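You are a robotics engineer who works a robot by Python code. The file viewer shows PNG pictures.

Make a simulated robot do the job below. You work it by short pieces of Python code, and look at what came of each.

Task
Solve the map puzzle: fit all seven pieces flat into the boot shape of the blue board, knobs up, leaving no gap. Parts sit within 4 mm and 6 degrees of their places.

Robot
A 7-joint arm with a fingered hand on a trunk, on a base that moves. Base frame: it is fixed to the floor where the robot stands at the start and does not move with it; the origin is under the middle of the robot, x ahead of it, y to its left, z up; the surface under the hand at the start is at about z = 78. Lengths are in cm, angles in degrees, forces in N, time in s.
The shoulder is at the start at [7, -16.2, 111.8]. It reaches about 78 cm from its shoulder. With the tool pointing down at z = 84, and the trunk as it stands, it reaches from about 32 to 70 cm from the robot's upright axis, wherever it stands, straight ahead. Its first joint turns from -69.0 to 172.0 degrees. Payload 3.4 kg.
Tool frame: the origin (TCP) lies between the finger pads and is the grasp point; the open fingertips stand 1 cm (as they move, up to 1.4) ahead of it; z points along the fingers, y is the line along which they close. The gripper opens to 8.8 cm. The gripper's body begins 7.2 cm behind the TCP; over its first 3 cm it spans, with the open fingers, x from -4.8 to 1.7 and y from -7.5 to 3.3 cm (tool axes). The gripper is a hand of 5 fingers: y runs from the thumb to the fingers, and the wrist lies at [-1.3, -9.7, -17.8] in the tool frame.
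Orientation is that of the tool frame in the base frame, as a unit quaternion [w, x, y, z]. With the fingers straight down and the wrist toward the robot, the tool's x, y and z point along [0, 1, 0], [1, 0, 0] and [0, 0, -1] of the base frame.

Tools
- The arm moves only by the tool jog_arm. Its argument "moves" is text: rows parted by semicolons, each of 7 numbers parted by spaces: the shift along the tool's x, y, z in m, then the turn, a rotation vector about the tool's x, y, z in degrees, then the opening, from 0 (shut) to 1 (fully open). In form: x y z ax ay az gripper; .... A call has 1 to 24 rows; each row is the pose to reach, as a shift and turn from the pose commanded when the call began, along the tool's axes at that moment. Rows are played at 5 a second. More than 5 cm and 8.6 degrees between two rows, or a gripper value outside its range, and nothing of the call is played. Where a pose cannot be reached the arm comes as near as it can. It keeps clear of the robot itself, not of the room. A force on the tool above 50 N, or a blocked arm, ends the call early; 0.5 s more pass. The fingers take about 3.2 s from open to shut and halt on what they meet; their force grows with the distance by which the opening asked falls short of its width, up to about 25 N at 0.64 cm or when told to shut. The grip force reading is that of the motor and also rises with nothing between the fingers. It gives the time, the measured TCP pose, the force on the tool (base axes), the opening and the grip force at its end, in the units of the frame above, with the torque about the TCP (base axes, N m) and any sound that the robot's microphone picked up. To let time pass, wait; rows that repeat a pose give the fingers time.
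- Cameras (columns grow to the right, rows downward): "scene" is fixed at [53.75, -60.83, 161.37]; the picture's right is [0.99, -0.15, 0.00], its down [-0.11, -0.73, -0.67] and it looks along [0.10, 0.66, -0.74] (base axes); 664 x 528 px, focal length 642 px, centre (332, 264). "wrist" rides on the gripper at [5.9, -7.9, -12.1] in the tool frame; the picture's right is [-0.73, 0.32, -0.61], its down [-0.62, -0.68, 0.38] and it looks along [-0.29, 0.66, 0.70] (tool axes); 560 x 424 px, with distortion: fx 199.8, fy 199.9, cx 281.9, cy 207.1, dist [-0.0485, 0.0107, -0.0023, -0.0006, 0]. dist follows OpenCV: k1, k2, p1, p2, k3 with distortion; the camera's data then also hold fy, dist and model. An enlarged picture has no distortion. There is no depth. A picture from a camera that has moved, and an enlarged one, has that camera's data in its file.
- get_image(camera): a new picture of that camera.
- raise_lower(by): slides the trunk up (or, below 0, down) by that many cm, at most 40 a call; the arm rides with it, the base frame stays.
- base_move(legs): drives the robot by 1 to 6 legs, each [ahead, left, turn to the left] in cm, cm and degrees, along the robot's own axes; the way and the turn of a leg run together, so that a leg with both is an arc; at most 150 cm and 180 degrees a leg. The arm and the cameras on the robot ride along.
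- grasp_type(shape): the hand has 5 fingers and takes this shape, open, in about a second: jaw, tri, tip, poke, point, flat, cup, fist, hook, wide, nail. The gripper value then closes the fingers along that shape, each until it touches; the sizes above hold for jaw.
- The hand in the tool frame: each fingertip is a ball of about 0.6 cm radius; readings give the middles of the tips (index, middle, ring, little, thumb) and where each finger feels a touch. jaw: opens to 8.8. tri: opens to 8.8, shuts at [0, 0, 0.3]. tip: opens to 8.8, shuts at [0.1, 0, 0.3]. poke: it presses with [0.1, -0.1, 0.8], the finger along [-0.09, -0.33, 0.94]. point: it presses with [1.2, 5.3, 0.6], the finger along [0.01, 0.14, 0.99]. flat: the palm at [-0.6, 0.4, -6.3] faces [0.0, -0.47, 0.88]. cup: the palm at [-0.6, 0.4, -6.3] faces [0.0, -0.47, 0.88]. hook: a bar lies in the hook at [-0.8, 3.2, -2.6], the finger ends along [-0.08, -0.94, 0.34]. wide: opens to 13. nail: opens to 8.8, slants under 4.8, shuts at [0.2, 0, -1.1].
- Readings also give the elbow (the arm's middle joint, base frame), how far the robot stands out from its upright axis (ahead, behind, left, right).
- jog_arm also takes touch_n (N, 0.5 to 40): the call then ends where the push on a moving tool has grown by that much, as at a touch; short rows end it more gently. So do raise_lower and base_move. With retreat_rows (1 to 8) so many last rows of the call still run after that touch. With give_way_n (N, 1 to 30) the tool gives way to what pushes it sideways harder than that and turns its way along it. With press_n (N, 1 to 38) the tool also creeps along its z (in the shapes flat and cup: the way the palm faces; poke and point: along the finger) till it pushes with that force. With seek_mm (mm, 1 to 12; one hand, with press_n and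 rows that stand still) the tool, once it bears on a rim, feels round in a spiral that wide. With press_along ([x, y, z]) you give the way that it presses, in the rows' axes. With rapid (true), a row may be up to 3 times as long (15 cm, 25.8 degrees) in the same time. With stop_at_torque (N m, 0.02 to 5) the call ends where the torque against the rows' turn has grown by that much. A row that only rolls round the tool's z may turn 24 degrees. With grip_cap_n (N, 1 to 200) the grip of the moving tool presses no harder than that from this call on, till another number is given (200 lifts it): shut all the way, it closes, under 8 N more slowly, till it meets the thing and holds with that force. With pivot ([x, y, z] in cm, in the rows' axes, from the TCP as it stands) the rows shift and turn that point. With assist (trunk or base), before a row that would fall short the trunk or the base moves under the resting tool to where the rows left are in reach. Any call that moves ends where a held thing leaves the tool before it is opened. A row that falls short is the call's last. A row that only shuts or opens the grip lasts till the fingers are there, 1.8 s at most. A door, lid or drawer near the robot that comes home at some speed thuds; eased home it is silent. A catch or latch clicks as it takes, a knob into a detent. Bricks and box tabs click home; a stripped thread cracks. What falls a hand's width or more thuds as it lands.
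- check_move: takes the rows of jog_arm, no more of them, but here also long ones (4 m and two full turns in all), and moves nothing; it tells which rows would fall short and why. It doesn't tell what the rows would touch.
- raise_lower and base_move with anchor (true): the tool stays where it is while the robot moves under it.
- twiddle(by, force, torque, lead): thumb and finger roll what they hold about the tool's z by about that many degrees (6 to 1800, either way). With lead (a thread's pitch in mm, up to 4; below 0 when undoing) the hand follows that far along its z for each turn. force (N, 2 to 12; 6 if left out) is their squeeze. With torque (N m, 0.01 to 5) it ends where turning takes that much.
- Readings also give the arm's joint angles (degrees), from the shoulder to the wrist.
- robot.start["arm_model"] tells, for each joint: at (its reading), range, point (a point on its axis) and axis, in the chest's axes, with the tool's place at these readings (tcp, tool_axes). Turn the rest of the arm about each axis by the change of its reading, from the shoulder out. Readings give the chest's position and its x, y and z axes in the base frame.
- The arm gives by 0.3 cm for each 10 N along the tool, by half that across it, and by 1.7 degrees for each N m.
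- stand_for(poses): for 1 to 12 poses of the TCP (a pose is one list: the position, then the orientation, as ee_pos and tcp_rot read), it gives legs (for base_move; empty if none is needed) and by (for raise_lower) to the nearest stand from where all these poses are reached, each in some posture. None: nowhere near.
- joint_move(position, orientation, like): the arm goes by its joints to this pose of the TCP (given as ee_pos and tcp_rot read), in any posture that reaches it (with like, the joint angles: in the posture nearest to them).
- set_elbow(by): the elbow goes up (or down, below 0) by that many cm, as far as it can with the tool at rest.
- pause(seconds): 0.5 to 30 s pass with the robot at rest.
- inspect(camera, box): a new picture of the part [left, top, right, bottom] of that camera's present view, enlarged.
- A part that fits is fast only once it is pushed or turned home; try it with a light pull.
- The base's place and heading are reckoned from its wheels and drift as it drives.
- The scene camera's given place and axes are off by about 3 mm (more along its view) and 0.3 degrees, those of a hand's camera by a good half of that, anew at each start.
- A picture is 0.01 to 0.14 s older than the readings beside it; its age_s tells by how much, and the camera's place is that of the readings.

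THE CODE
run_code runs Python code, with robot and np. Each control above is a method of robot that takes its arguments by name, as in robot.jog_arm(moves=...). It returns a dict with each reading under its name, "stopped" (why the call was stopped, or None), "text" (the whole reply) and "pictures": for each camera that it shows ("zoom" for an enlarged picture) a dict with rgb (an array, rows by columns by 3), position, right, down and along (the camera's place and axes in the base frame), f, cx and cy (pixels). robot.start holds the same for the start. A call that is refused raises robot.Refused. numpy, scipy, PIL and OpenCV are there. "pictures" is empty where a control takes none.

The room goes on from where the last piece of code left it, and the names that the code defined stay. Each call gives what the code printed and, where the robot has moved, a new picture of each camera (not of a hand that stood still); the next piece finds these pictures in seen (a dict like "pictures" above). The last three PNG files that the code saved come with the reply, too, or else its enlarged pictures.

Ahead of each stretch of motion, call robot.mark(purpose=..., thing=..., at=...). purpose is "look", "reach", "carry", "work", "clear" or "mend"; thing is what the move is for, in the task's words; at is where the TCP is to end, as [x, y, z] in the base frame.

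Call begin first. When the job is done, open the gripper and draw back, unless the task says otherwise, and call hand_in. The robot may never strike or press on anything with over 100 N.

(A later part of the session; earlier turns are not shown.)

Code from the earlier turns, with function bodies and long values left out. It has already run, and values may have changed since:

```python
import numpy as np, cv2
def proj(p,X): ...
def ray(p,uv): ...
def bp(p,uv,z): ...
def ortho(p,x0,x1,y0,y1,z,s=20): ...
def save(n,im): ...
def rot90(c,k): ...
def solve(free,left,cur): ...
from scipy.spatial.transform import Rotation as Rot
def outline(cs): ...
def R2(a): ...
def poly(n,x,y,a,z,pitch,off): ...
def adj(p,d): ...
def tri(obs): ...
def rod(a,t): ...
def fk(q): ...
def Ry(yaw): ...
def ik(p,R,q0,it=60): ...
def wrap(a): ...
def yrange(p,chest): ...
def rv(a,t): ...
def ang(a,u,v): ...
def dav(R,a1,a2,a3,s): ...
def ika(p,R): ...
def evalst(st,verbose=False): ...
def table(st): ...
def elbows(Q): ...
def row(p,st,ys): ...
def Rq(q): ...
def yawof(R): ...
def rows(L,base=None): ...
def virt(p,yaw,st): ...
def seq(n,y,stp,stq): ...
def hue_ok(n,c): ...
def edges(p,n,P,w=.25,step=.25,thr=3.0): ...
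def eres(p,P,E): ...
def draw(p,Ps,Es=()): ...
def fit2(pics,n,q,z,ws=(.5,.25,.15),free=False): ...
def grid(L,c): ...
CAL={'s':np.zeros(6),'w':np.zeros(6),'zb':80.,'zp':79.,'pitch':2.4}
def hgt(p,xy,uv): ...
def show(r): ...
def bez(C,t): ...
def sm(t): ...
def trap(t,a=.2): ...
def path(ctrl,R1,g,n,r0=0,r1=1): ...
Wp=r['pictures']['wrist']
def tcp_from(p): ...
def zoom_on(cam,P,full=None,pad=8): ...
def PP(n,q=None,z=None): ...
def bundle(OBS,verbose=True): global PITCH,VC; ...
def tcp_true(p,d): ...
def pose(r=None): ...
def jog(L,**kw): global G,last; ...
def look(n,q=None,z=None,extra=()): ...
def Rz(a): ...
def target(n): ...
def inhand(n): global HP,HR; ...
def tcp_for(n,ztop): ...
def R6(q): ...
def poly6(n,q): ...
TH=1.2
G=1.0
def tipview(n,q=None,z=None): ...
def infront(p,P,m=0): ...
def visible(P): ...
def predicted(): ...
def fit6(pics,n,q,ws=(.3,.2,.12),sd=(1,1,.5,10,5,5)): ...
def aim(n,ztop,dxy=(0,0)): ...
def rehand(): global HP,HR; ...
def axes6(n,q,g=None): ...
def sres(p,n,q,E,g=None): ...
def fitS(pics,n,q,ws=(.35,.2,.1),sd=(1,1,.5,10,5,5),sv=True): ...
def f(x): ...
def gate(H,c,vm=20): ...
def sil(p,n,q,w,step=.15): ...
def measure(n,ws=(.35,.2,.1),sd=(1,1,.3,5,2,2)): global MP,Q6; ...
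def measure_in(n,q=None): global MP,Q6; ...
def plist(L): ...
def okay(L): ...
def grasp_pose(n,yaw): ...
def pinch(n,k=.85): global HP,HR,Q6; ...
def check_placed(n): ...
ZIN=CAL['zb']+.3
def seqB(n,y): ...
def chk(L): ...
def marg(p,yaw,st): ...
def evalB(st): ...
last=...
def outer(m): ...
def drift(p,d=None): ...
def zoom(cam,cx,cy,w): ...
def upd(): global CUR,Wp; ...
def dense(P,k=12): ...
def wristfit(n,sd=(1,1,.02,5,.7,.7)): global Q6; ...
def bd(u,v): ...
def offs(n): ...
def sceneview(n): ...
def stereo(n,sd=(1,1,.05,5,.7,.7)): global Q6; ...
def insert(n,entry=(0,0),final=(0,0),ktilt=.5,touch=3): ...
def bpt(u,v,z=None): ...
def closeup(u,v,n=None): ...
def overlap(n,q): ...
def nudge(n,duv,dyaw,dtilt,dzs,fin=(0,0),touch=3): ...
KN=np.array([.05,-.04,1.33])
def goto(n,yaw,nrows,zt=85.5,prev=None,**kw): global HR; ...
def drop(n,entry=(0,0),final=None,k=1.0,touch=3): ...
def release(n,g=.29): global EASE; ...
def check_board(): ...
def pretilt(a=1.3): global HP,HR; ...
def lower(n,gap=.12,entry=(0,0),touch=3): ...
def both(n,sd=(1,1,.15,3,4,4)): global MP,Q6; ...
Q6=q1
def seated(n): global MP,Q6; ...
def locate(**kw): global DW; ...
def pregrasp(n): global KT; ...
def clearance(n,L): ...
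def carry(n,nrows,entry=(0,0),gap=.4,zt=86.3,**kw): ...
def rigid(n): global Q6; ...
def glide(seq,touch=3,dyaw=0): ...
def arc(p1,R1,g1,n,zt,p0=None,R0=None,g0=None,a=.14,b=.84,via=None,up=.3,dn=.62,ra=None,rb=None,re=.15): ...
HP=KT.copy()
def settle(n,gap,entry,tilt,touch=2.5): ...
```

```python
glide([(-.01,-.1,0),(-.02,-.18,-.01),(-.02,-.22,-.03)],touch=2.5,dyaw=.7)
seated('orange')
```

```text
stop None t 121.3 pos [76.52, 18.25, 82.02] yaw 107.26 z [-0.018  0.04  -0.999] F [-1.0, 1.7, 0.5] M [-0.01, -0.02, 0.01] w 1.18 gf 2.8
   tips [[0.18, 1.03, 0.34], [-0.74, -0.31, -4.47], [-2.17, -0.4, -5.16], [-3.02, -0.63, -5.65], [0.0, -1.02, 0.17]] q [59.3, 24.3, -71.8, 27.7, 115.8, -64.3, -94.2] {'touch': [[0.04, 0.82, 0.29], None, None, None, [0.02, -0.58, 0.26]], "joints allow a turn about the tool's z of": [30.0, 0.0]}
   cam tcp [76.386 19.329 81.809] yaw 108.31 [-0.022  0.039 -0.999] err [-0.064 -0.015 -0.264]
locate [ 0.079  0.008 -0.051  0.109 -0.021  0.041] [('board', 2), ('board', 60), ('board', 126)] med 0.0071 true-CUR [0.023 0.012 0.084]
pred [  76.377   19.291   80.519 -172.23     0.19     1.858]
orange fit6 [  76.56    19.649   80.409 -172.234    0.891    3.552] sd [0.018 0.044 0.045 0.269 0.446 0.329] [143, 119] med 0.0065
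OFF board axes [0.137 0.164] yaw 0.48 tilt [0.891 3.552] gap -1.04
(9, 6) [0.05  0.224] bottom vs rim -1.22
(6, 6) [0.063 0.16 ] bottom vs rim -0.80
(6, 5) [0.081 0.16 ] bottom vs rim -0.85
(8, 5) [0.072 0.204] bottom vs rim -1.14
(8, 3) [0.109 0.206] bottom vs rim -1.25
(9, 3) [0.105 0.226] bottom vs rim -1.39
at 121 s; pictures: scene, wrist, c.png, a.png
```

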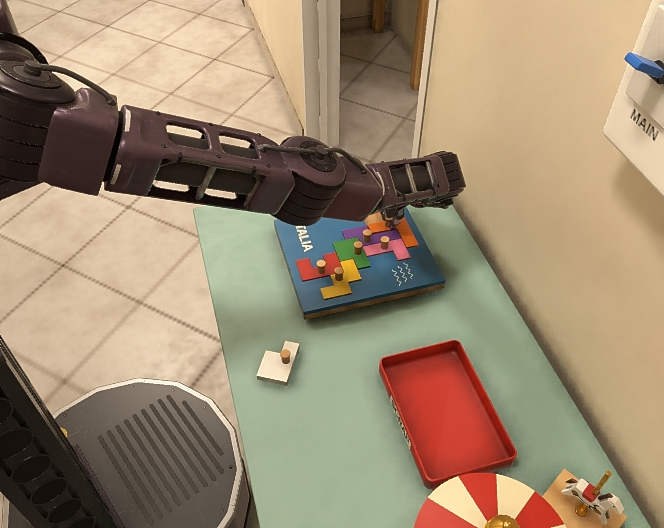

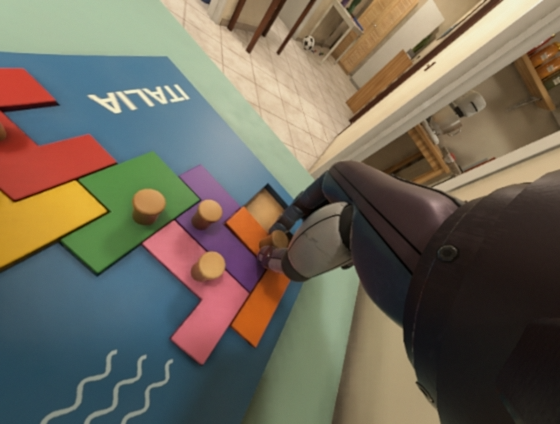

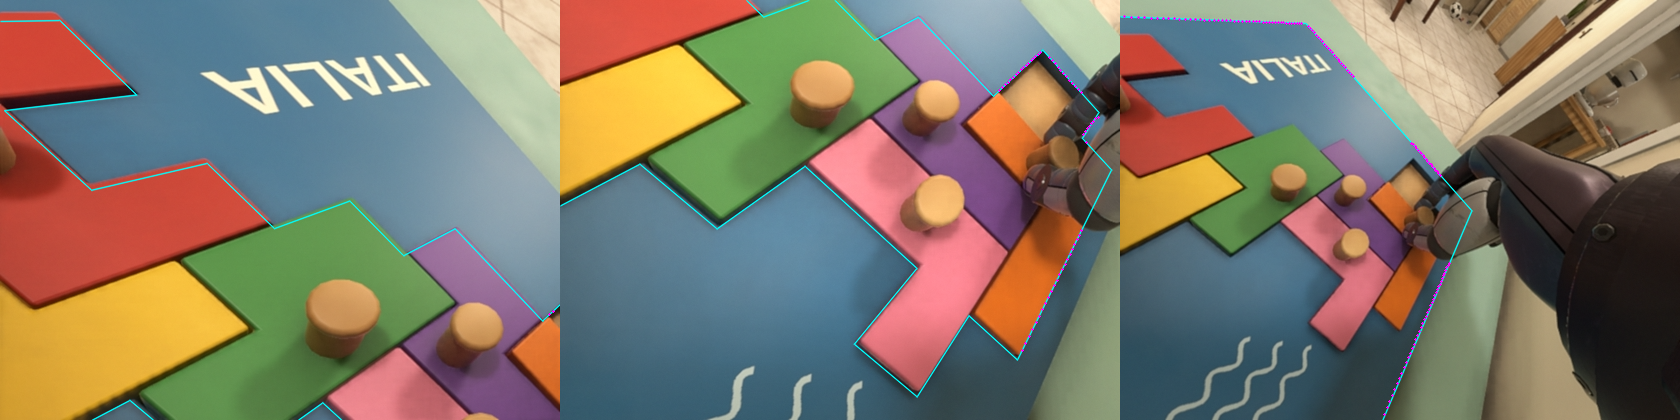

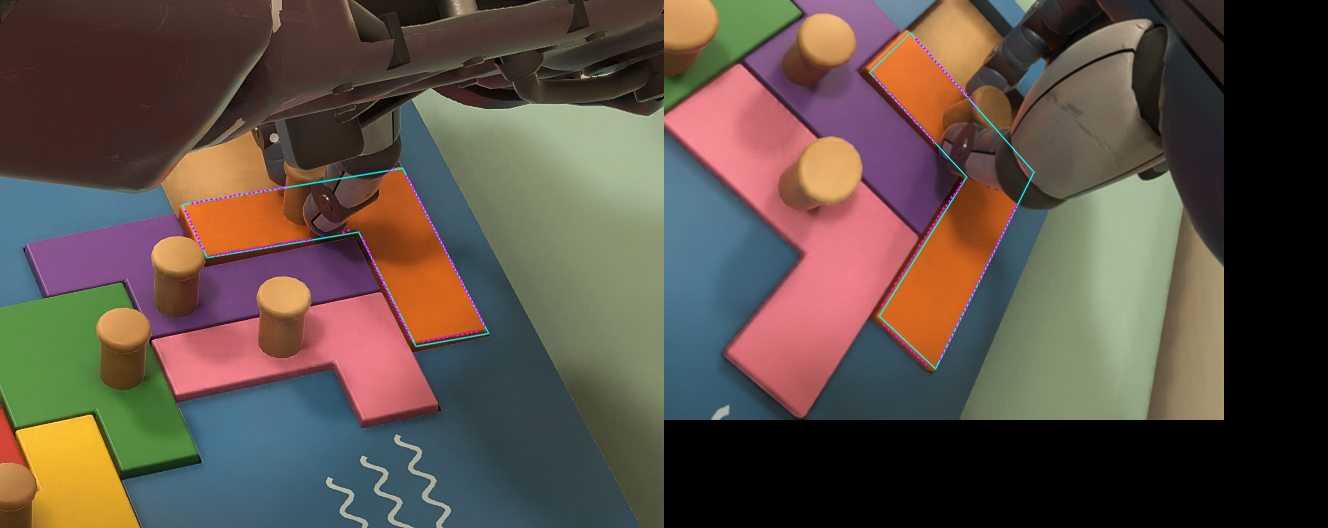

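```python
goto('white',69,19,zt=86,prev='orange',a=.15,b=.8,up=.25,dn=.66);print(last['elbow'])
check_board()
save('b.png',grid([check_placed(n) for n in['orange','purple']],2))
```

```text
every row is in reach
stop None t 122.6 pos [76.54, 18.11, 82.02] yaw 107.26 z [-0.018  0.04  -0.999] F [0.6, 0.2, 0.7] M [0.03, -0.02, -0.04] w 2.82 gf 0.1
   tips [[0.0, 1.93, 0.35], [-0.73, -0.44, -4.04], [-2.1, -0.52, -4.71], [-3.07, -0.68, -5.34], [0.07, -1.86, 0.19]] q [59.3, 24.3, -71.8, 27.7, 115.7, -64.3, -94.2] {'mean force': [-0.73, 0.8, 0.25], "joints allow a turn about the tool's z of": [30.0, 0.0]}
   cam tcp [76.488 19.235 81.879] yaw 108.20 [-0.022  0.04  -0.999] err [ 0.102 -0.093  0.07 ]
stop None t 127.4 pos [54.84, -6.42, 80.59] yaw 68.32 z [ 0.001 -0.004 -1.   ] F [-0.6, -0.1, -0.5] M [-0.02, 0.0, -0.02] w 2.59 gf 0.1
   tips [[0.0, 1.93, 0.35], [-0.74, -0.29, -3.97], [-2.1, -0.63, -4.64], [-3.1, -0.74, -5.12], [-0.02, -2.02, 0.26]] q [37.6, 85.6, -101.6, 117.3, -23.8, -10.4, 79.4] {"joints allow a turn about the tool's z of": [70.0, -220.0]}
   cam tcp [55.179 -5.292 80.501] yaw 69.16 [ 0.    -0.002 -1.   ] err [-0.206  0.166  0.029]
locate [ 0.052  0.095 -0.011 -0.142  0.044 -0.016] [('board', 42), ('board', 46), ('board', 188)] med 0.0014 true-CUR [ 0.087 -0.121  0.001]
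white fitS [ 55.346  -5.285  79.137 -22.549  -0.01   -0.002] sd [0.005 0.006 0.009 0.101 0.049 0.05 ] [93] med 0.0031
moved [ 0.022  0.193 -0.005 -0.172 -0.01  -0.002] knob in tool [-0.025  0.153  1.365]
[48.86, -30.13, 120.07]
board moved [ 0.006 -0.004  0.007] [137, 125, 118, 118]
orange placed off (board axes) [-0.016 -0.045] yaw -0.16 95 0.0024
purple placed off (board axes) [ 0.058 -0.051] yaw -0.07 86 0.0061
at 127 s; pictures: scene, wrist, c.png, a.png, b.png
```

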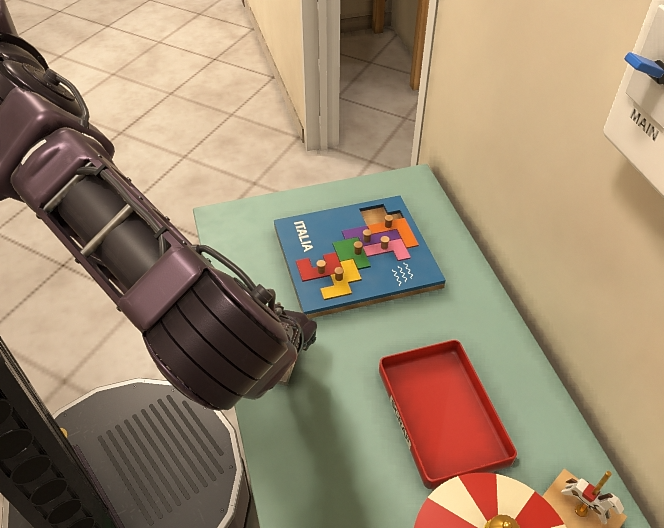

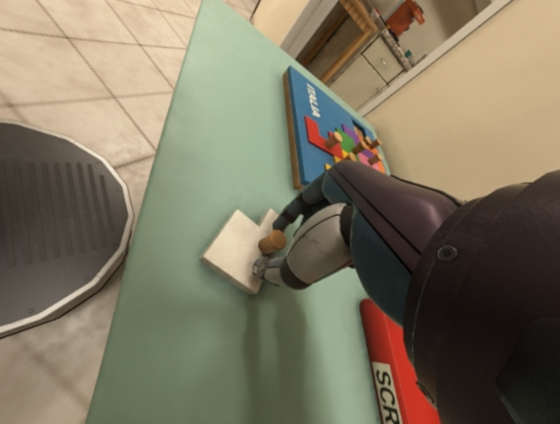

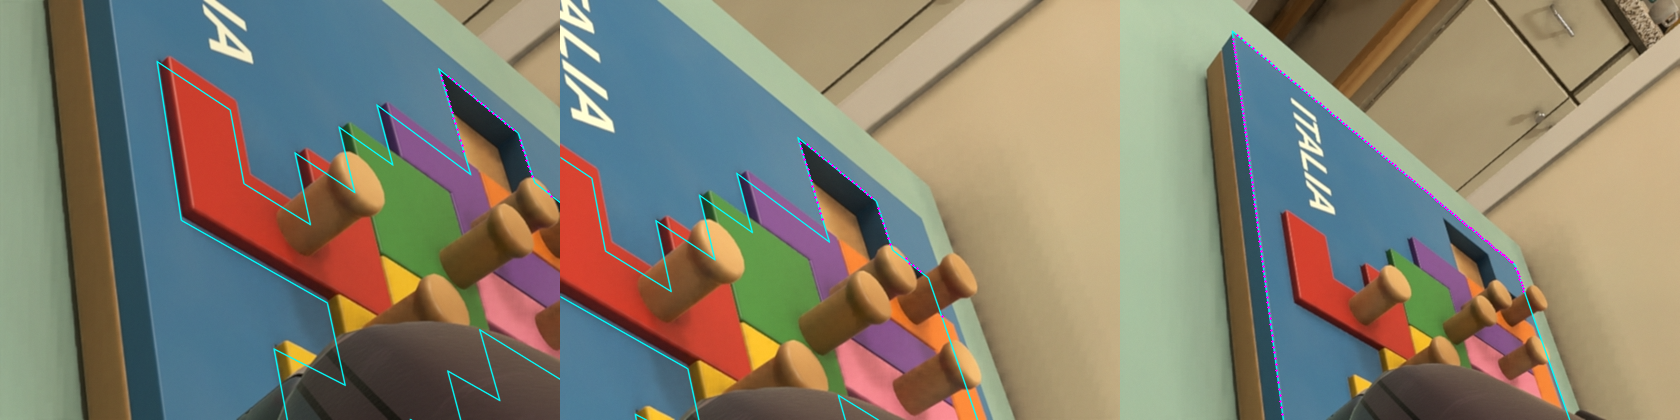

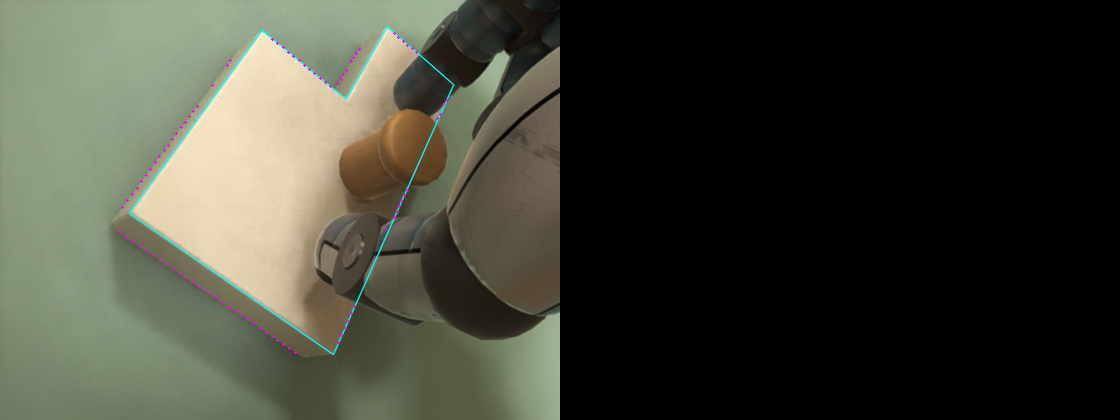

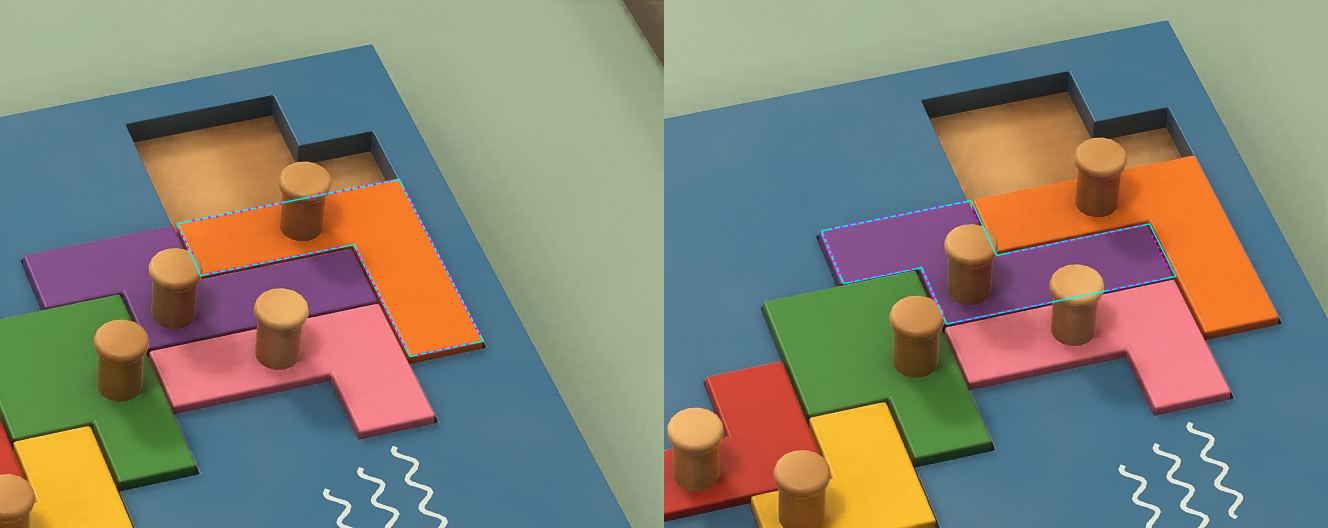

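```python
pinch('white',k=.7)
if abs(KT[0]-KN[0])<.15:
    if carry('white',22,entry=(0,.12),gap=.7,zt=86.5,a=.12,b=.74,up=.26,dn=.68):
        locate();stereo('white',(1,1,.03,5,1.5,1.5));overlap('white',Q6)
```

```text
stop None t 129.3 pos [55.15, -6.04, 80.59] yaw 68.32 z [ 0.001 -0.004 -1.   ] F [0.0, -0.1, -0.1] M [0.0, -0.02, -0.02] w 1.03 gf 5.1
   tips [[-0.02, 1.11, 0.32], [-0.69, -0.22, -4.55], [-2.08, -0.62, -5.08], [-2.98, -0.65, -5.59], [-0.03, -1.0, 0.33]] q [38.2, 85.4, -102.0, 117.2, -22.4, -10.6, 78.2] {'mean force': [-0.32, -0.09, -0.28], 'touch': [[-0.03, 0.83, 0.32], None, None, None, [0.13, -0.53, 0.19]], "joints allow a turn about the tool's z of": [70.0, -220.0]}
   cam tcp [55.315 -5.214 80.604] yaw 69.08 [ 0.    -0.002 -1.   ] err [ 0.038 -0.03   0.121]
locate [-0.047  0.077  0.049 -0.121 -0.012 -0.1  ] [('board', 42), ('board', 46), ('board', 187)] med 0.0016 true-CUR [ 0.023 -0.075 -0.099]
white fitS [ 55.351  -5.177  79.142 -23.891  -0.008   0.   ] sd [0.005 0.006 0.008 0.096 0.049 0.049] [103] med 0.0029
moved [ 0.027  0.301  0.    -1.515 -0.008  0.   ] knob in tool [0.031 0.115 1.362]
clear of knobs by 0.57
every row is in reach
stop None t 134.7 pos [76.32, 20.79, 83.66] yaw 9.33 z [-0.001 -0.007 -1.   ] F [0.4, 0.6, -0.3] M [-0.02, 0.03, 0.03] w 1.02 gf 5.1
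   tips [[-0.02, 1.11, 0.32], [-0.75, -0.1, -4.75], [-2.11, -0.41, -5.35], [-3.11, -0.49, -5.78], [-0.03, -1.0, 0.33]] q [62.2, 32.0, -91.2, 78.6, 29.4, -62.7, 86.4] {'touch': [[-0.07, 0.85, 0.31], None, None, None, [-0.02, -0.5, 0.17]], "joints allow a turn about the tool's z of": [70.0, -50.0]}
   cam tcp [76.229 21.982 83.63 ] yaw 10.39 [-0.001 -0.002 -1.   ] err [0.223 0.008 0.051]
locate [ 0.036  0.141  0.047  0.115 -0.037 -0.079] [('board', 0), ('board', 37), ('board', 157)] med 0.0025 true-CUR [-0.012 -0.111 -0.06 ]
pred [ 76.324  21.92   82.207 -82.579   0.048  -0.106]
white fitS [ 76.342  21.875  82.152 -81.762  -2.674  -1.007] sd [0.005 0.007 0.012 0.084 0.353 0.132] [61, 106] med 0.0035
OFF board axes [ 0.203 -0.   ] yaw 0.95 tilt [-2.674 -1.007] gap 0.71
(6, 8) [ 0.16  -0.123] bottom vs rim 0.50
(6, 6) [ 0.236 -0.117] bottom vs rim 0.72
(9, 6) [0.235 0.003] bottom vs rim 0.80
(9, 7) [ 0.197 -0.   ] bottom vs rim 0.69
(8, 7) [ 0.198 -0.041] bottom vs rim 0.66
(8, 8) [ 0.159 -0.044] bottom vs rim 0.55
at 135 s; pictures: scene, wrist, c.png, a.png
```

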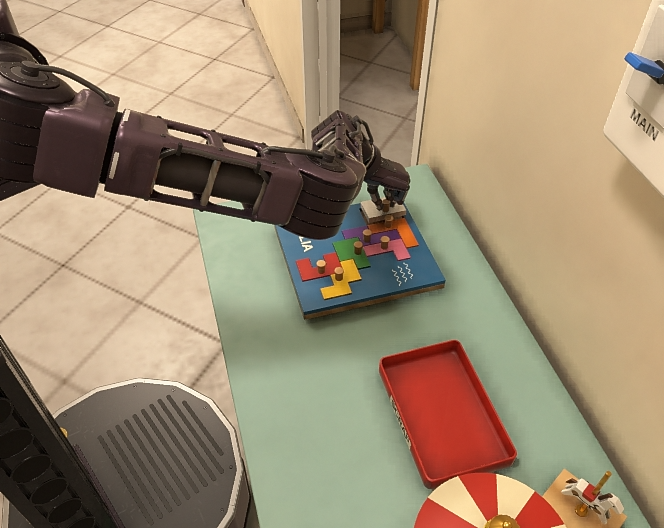

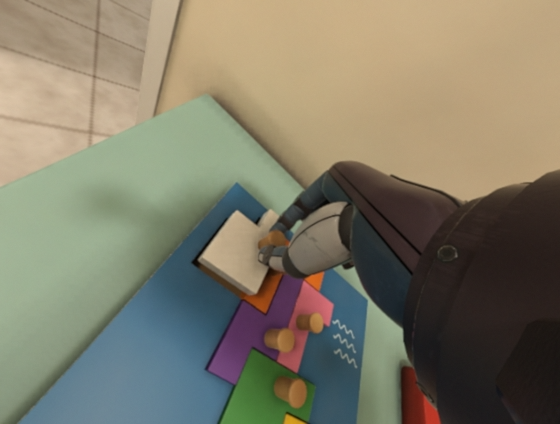

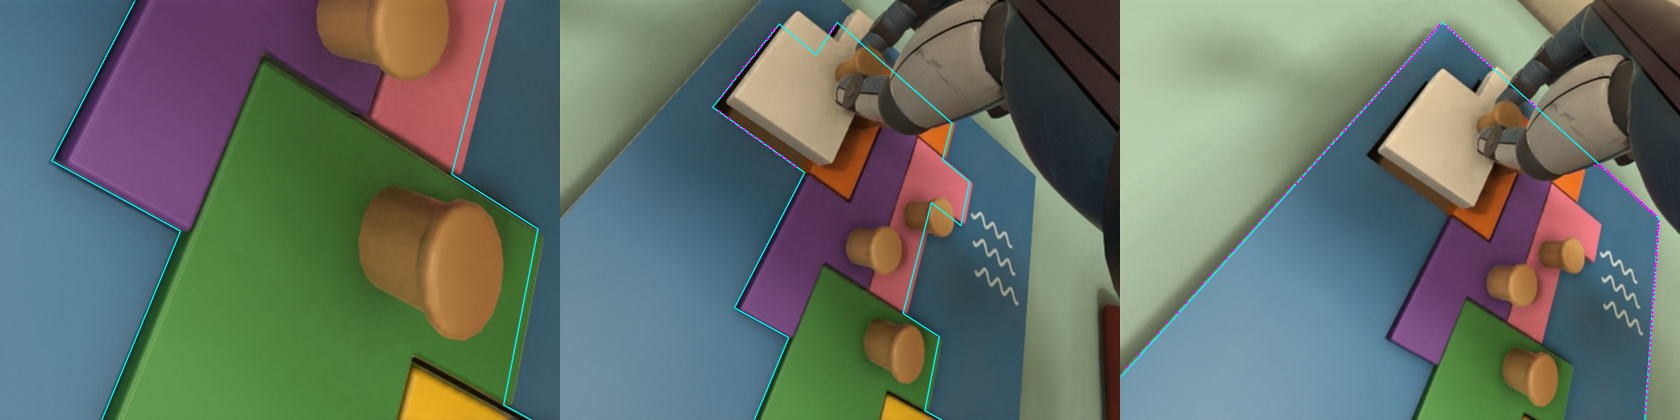

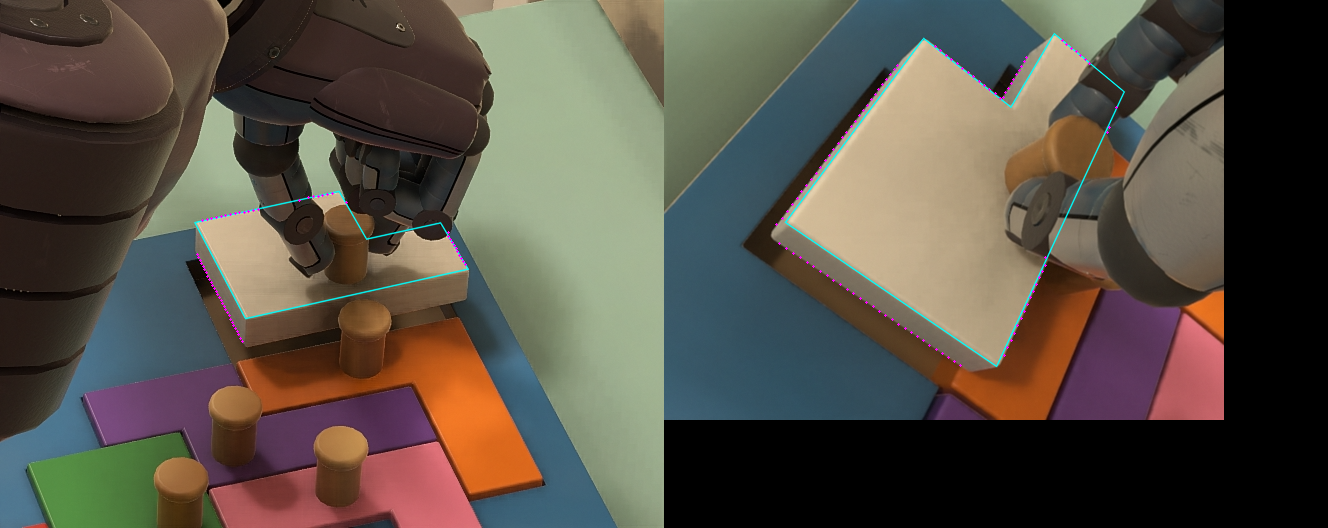

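```python
rehand();settle('white',.38,(-.02,0),(Q6[4],Q6[5]))
locate();stereo('white',(.05,.05,.03,.5,.5,.5));overlap('white',Q6)
```

```text
HP [-0.017  0.126  1.417]
stop None t 135.7 pos [75.98, 20.82, 83.3] yaw 8.60 z [-0.002 -0.006 -1.   ] F [-0.6, 0.5, -0.2] M [0.0, 0.01, -0.01] w 1.02 gf 4.7
   tips [[-0.02, 1.11, 0.32], [-0.75, -0.1, -4.75], [-2.11, -0.41, -5.35], [-3.11, -0.49, -5.78], [-0.03, -1.0, 0.33]] q [61.6, 31.7, -91.1, 78.9, 28.9, -63.5, 87.5] {'touch': [[0.0, 0.8, 0.33], None, None, None, [-0.06, -0.48, 0.2]], "joints allow a turn about the tool's z of": [70.0, -50.0]}
   cam tcp [76.06  21.731 83.218] yaw 9.48 [-0.002 -0.003 -1.   ] err [ 0.052 -0.226 -0.087]
locate [-0.113  0.104 -0.202  0.206 -0.109 -0.092] [('board', 0), ('board', 39), ('board', 160)] med 0.0051 true-CUR [-0.222  0.091  0.032]
pred [ 75.962  21.824  81.832 -82.67   -2.741  -0.921]
white fitS [ 75.992  21.828  81.813 -82.684  -2.686  -0.731] sd [0.006 0.006 0.011 0.085 0.31  0.143] [56, 103] med 0.0056
OFF board axes [-0.151 -0.002] yaw 0.03 tilt [-2.686 -0.731] gap 0.37
(6, 8) [-0.144 -0.066] bottom vs rim 0.17
(6, 6) [-0.142 -0.061] bottom vs rim 0.40
(9, 6) [-0.142 -0.056] bottom vs rim 0.45
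(9, 7) [-0.143 -0.059] bottom vs rim 0.34
(8, 7) [-0.143 -0.06 ] bottom vs rim 0.32
(8, 8) [-0.144 -0.063] bottom vs rim 0.21
at 136 s; pictures: scene, wrist, c.png, a.png
```

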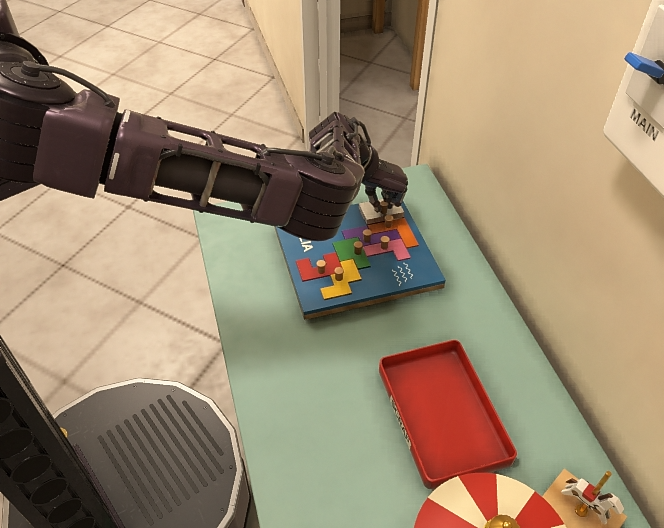

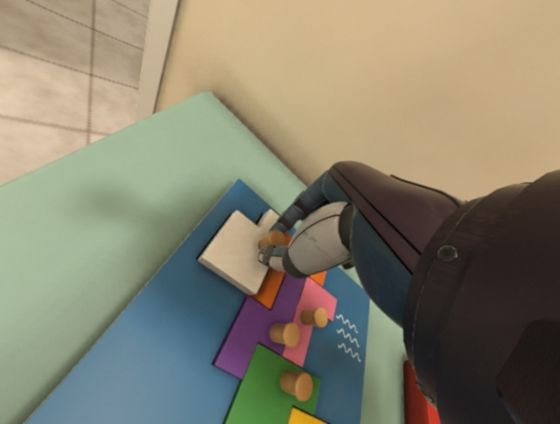

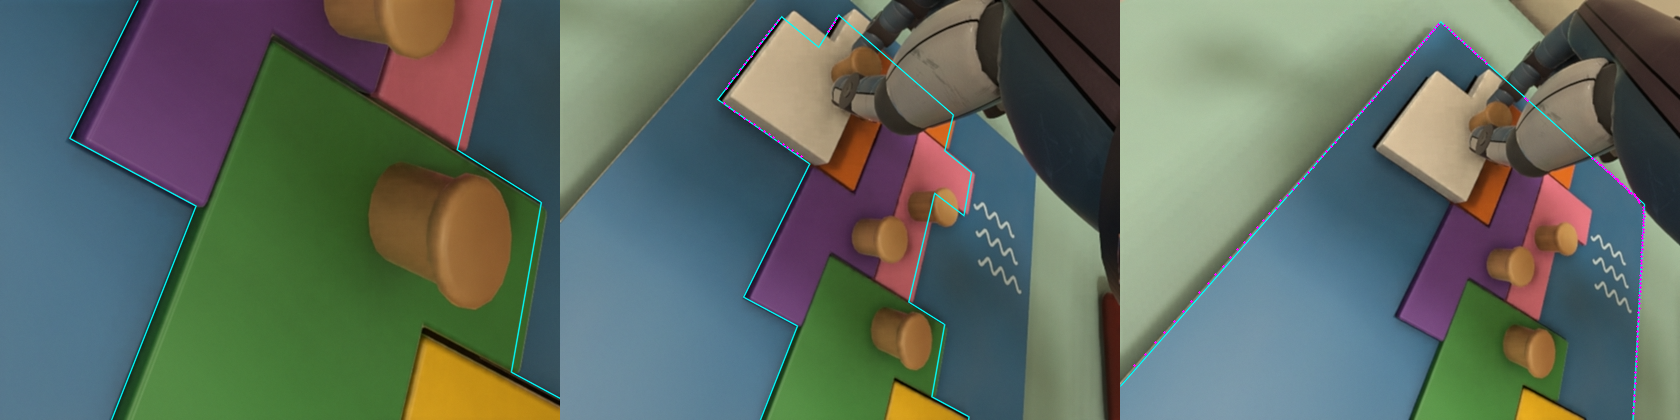

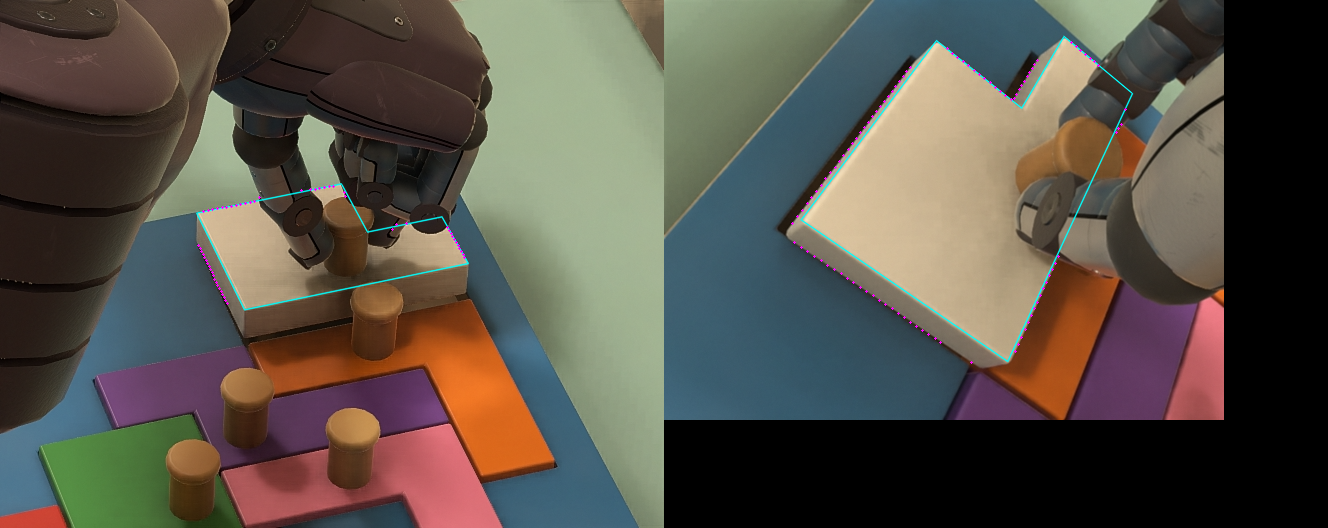

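```python
rehand();glide([(.07,0,-.04),(.11,0,-.1)],touch=2.5)
locate();stereo('white',(.04,.04,.02,.4,.4,.4));overlap('white',Q6)
```

```text
HP [-0.017  0.155  1.436]
stop None t 136.6 pos [76.08, 20.79, 83.11] yaw 8.60 z [-0.002 -0.006 -1.   ] F [-0.7, 0.1, -0.5] M [-0.03, -0.01, -0.02] w 1.02 gf 4.9
   tips [[-0.02, 1.11, 0.32], [-0.75, -0.1, -4.75], [-2.11, -0.41, -5.35], [-3.11, -0.49, -5.78], [-0.03, -1.0, 0.33]] q [61.5, 31.6, -91.0, 78.2, 28.9, -63.0, 87.3] {'touch': [[0.0, 0.83, 0.32], None, None, None, [0.07, -0.55, 0.27]], "joints allow a turn about the tool's z of": [70.0, -50.0]}
   cam tcp [76.124 21.824 83.   ] yaw 9.62 [-0.002 -0.005 -1.   ] err [-0.045  0.079 -0.117]
locate [ 0.013  0.073 -0.072  0.02  -0.043  0.019] [('board', 0), ('board', 39), ('board', 159)] med 0.0031 true-CUR [-0.089 -0.036  0.025]
pred [ 76.188  21.791  81.589 -82.549  -2.768  -0.711]
white fitS [ 76.148  21.781  81.624 -82.662  -2.249  -0.692] sd [0.005 0.005 0.01  0.081 0.243 0.122] [58, 98] med 0.0032
OFF board axes [-0.002 -0.068] yaw 0.05 tilt [-2.249 -0.692] gap 0.18
(6, 8) [ 0.004 -0.124] bottom vs rim 0.01
(6, 6) [ 0.008 -0.12 ] bottom vs rim 0.20
(9, 6) [ 0.008 -0.112] bottom vs rim 0.25
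(9, 7) [ 0.006 -0.114] bottom vs rim 0.16
(8, 7) [ 0.006 -0.117] bottom vs rim 0.14
(8, 8) [ 0.004 -0.119] bottom vs rim 0.04
at 137 s; pictures: scene, wrist, c.png, a.png
```

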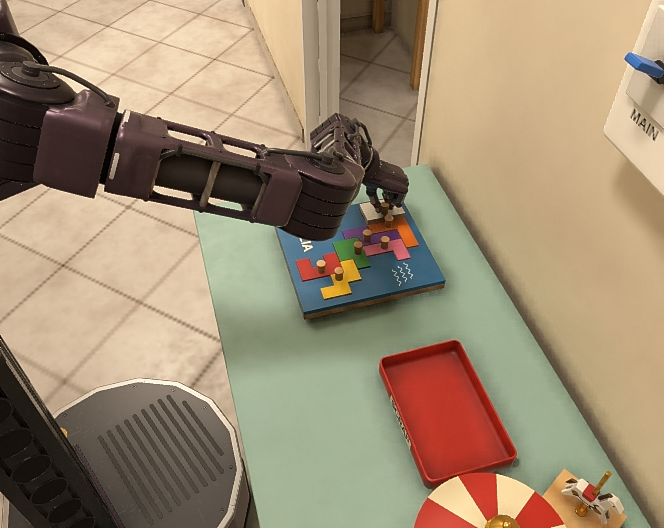

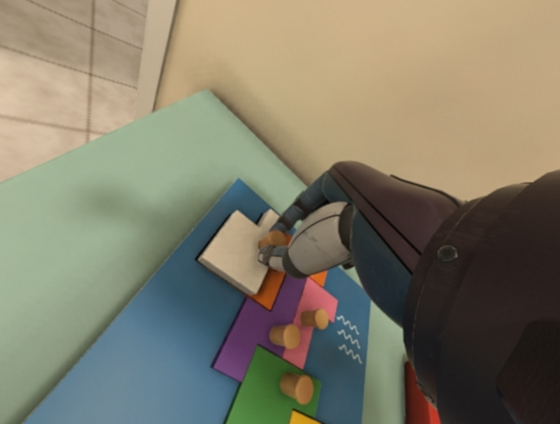

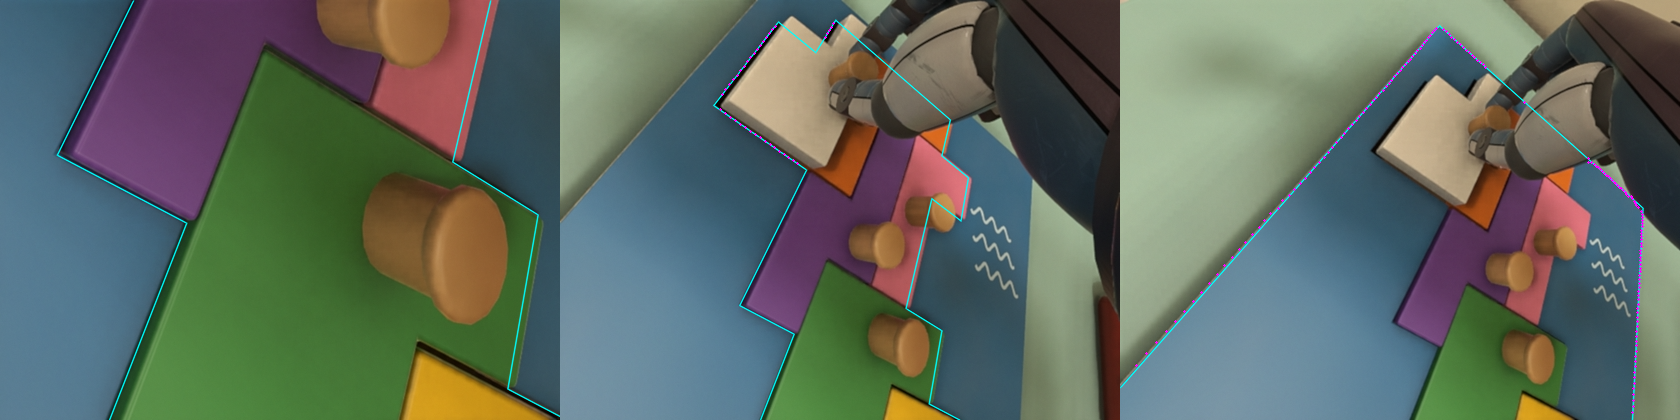

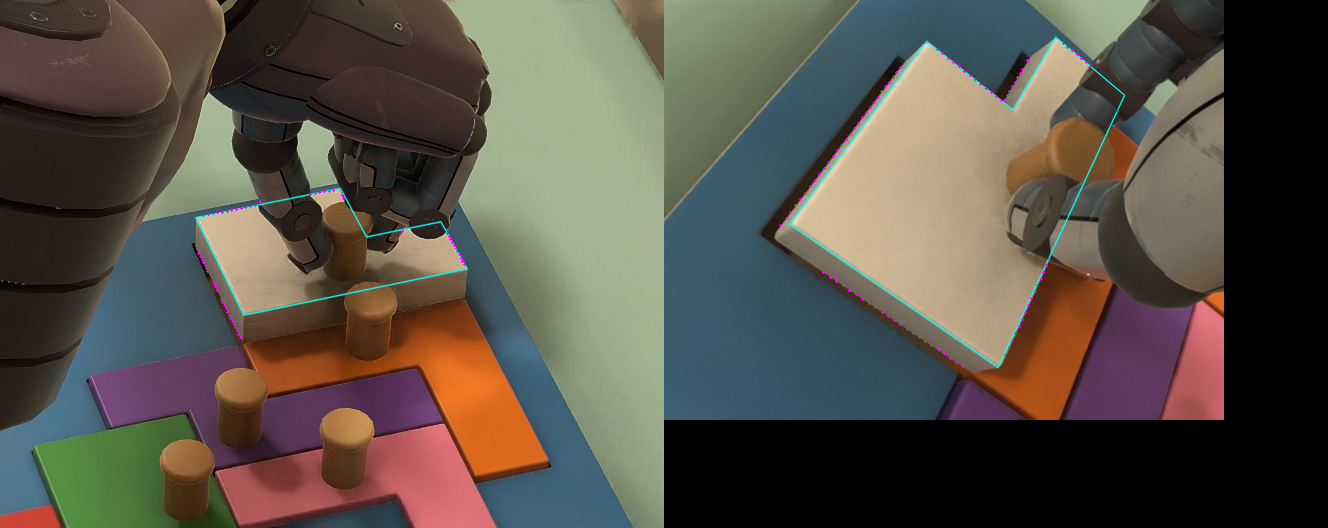

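```python
rehand();glide([(0,.01,-.08),(0,.03,-.22),(0,.05,-.42),(0,.06,-.65),(0,.07,-.86),(0,.08,-1.0)],touch=3)
locate();rigid('white')
```

```text
HP [-0.02   0.115  1.401]
stop None t 138.3 pos [76.18, 21.01, 82.09] yaw 8.60 z [-0.002 -0.006 -1.   ] F [-1.6, 0.1, 0.3] M [-0.03, 0.04, 0.02] w 1.0 gf 5.5
   tips [[0.05, 1.06, 0.27], [-0.75, -0.1, -4.75], [-2.11, -0.41, -5.35], [-3.11, -0.49, -5.78], [-0.03, -1.0, 0.33]] q [61.4, 30.6, -92.5, 75.9, 28.8, -61.2, 88.1] {'touch': [[-0.02, 0.66, 0.33], None, None, None, [0.0, -0.65, 0.3]], "joints allow a turn about the tool's z of": [70.0, -50.0]}
   cam tcp [76.201 21.979 82.018] yaw 9.51 [-0.002 -0.003 -1.   ] err [0.087 0.076 0.018]
locate [-0.095  0.093 -0.218 -0.154  0.064 -0.118] [('board', 0), ('board', 37), ('board', 132)] med 0.0137 true-CUR [-0.265 -0.01   0.062]
OFF board axes [-0.079  0.121] yaw -0.05 tilt [-2.155 -0.721] gap -0.77
(6, 8) [-0.066  0.075] bottom vs rim -0.93
(6, 6) [-0.07   0.078] bottom vs rim -0.75
(9, 6) [-0.071  0.073] bottom vs rim -0.69
(9, 7) [-0.068  0.071] bottom vs rim -0.78
(8, 7) [-0.068  0.073] bottom vs rim -0.80
(8, 8) [-0.066  0.071] bottom vs rim -0.90
at 138 s; pictures: scene, wrist, c.png, a.png
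```

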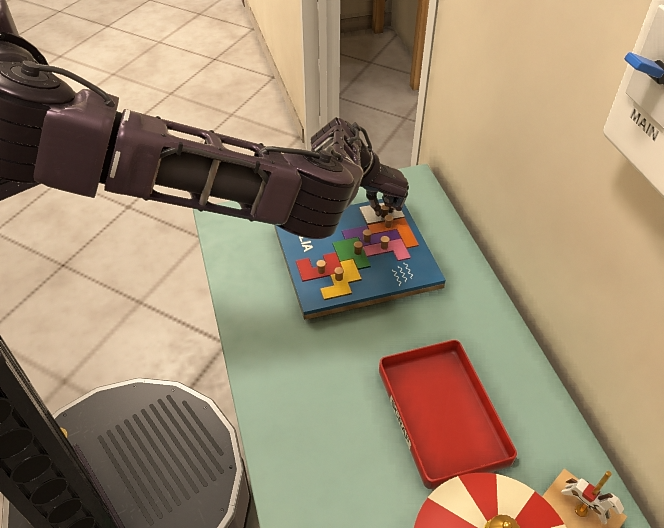

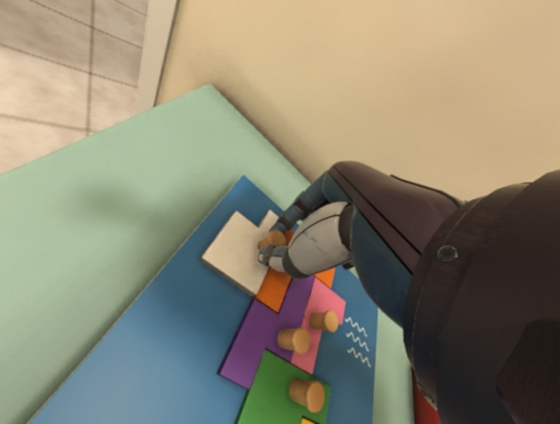

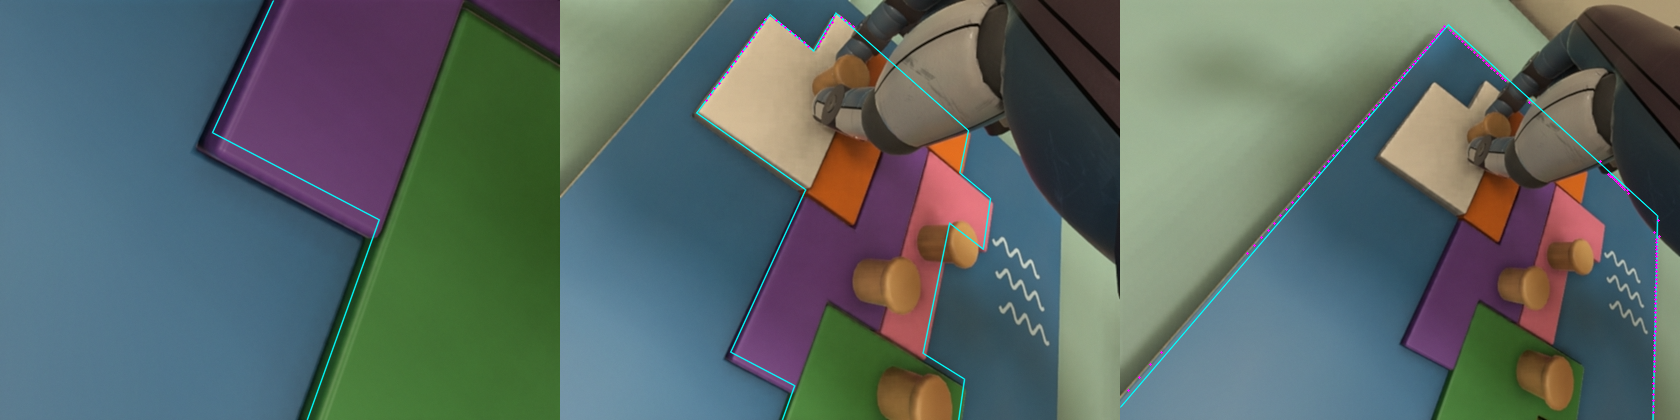

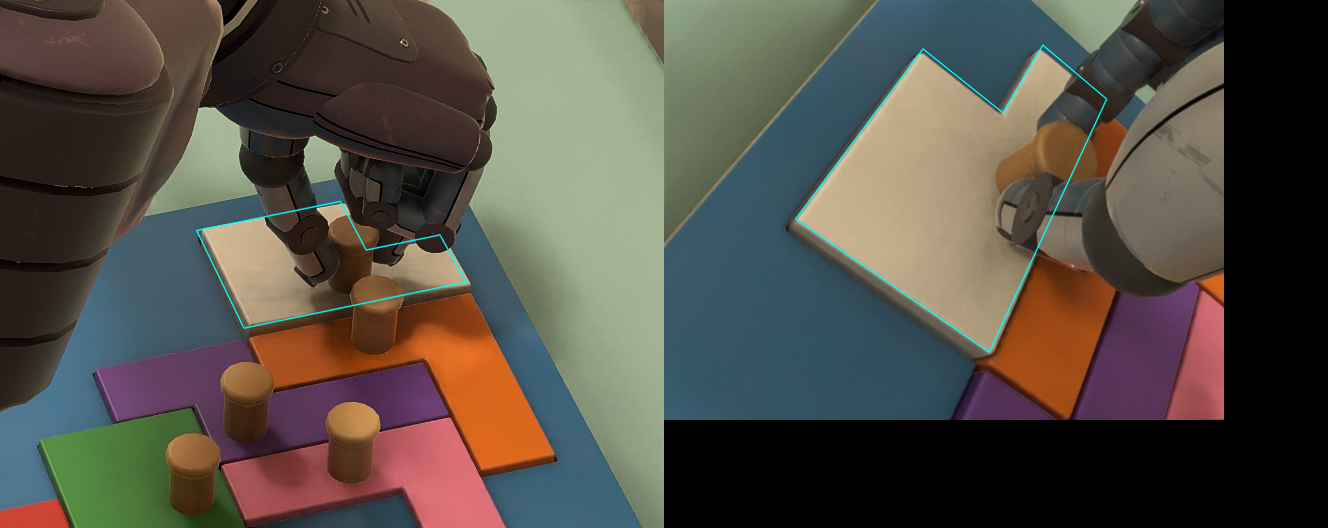

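```python
EASE=np.r_[bd(-.05,-.04),-.1]
release('white')
jog(path([CUR[0]+[0,0,3.5],CUR[0]+[-1,-1,5]],CUR[1],G,5))
z=zoom('scene',385,228,110);save('a.png',grid([z['rgb'],zoom_on('wrist',np.vstack([PP('white',target('white'),ZIN),PP('purple',target('purple'),ZIN)]),Wp)['rgb']],2))
save('b.png',check_placed('white'))
```

```text
stop None t 139.8 pos [76.26, 20.84, 82.16] yaw 8.60 z [-0.002 -0.006 -1.   ] F [0.2, -0.5, 0.1] M [-0.02, 0.01, -0.02] w 2.5 gf 0.2
   tips [[0.0, 1.78, 0.39], [-0.7, -0.27, -4.2], [-2.13, -0.69, -4.73], [-3.05, -0.78, -5.39], [0.0, -2.03, 0.26]] q [61.3, 30.6, -92.5, 76.0, 28.7, -61.2, 88.2] {"joints allow a turn about the tool's z of": [70.0, -50.0]}
   cam tcp [76.172 21.97  82.077] yaw 9.61 [-0.002 -0.002 -1.   ] err [0.016 0.037 0.159]
stop None t 141.2 pos [75.07, 19.98, 87.15] yaw 8.60 z [-0.002 -0.006 -1.   ] F [-0.4, 0.1, -0.7] M [-0.04, 0.0, 0.01] w 2.51 gf 0.0
   tips [[0.0, 1.78, 0.39], [-0.71, -0.29, -3.99], [-2.14, -0.59, -4.6], [-3.1, -0.73, -5.24], [0.0, -2.03, 0.26]] q [64.7, 36.3, -90.2, 88.7, 31.0, -69.5, 87.8] {"joints allow a turn about the tool's z of": [80.0, -50.0]}
   cam tcp [75.062 20.837 86.967] yaw 9.55 [-0.002 -0.002 -1.   ] err [-0.111 -0.133 -0.11 ]
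white placed off (board axes) [ 0.016 -0.039] yaw 0.15 69 0.0058
at 141 s; pictures: scene, wrist, a.png, b.png
```

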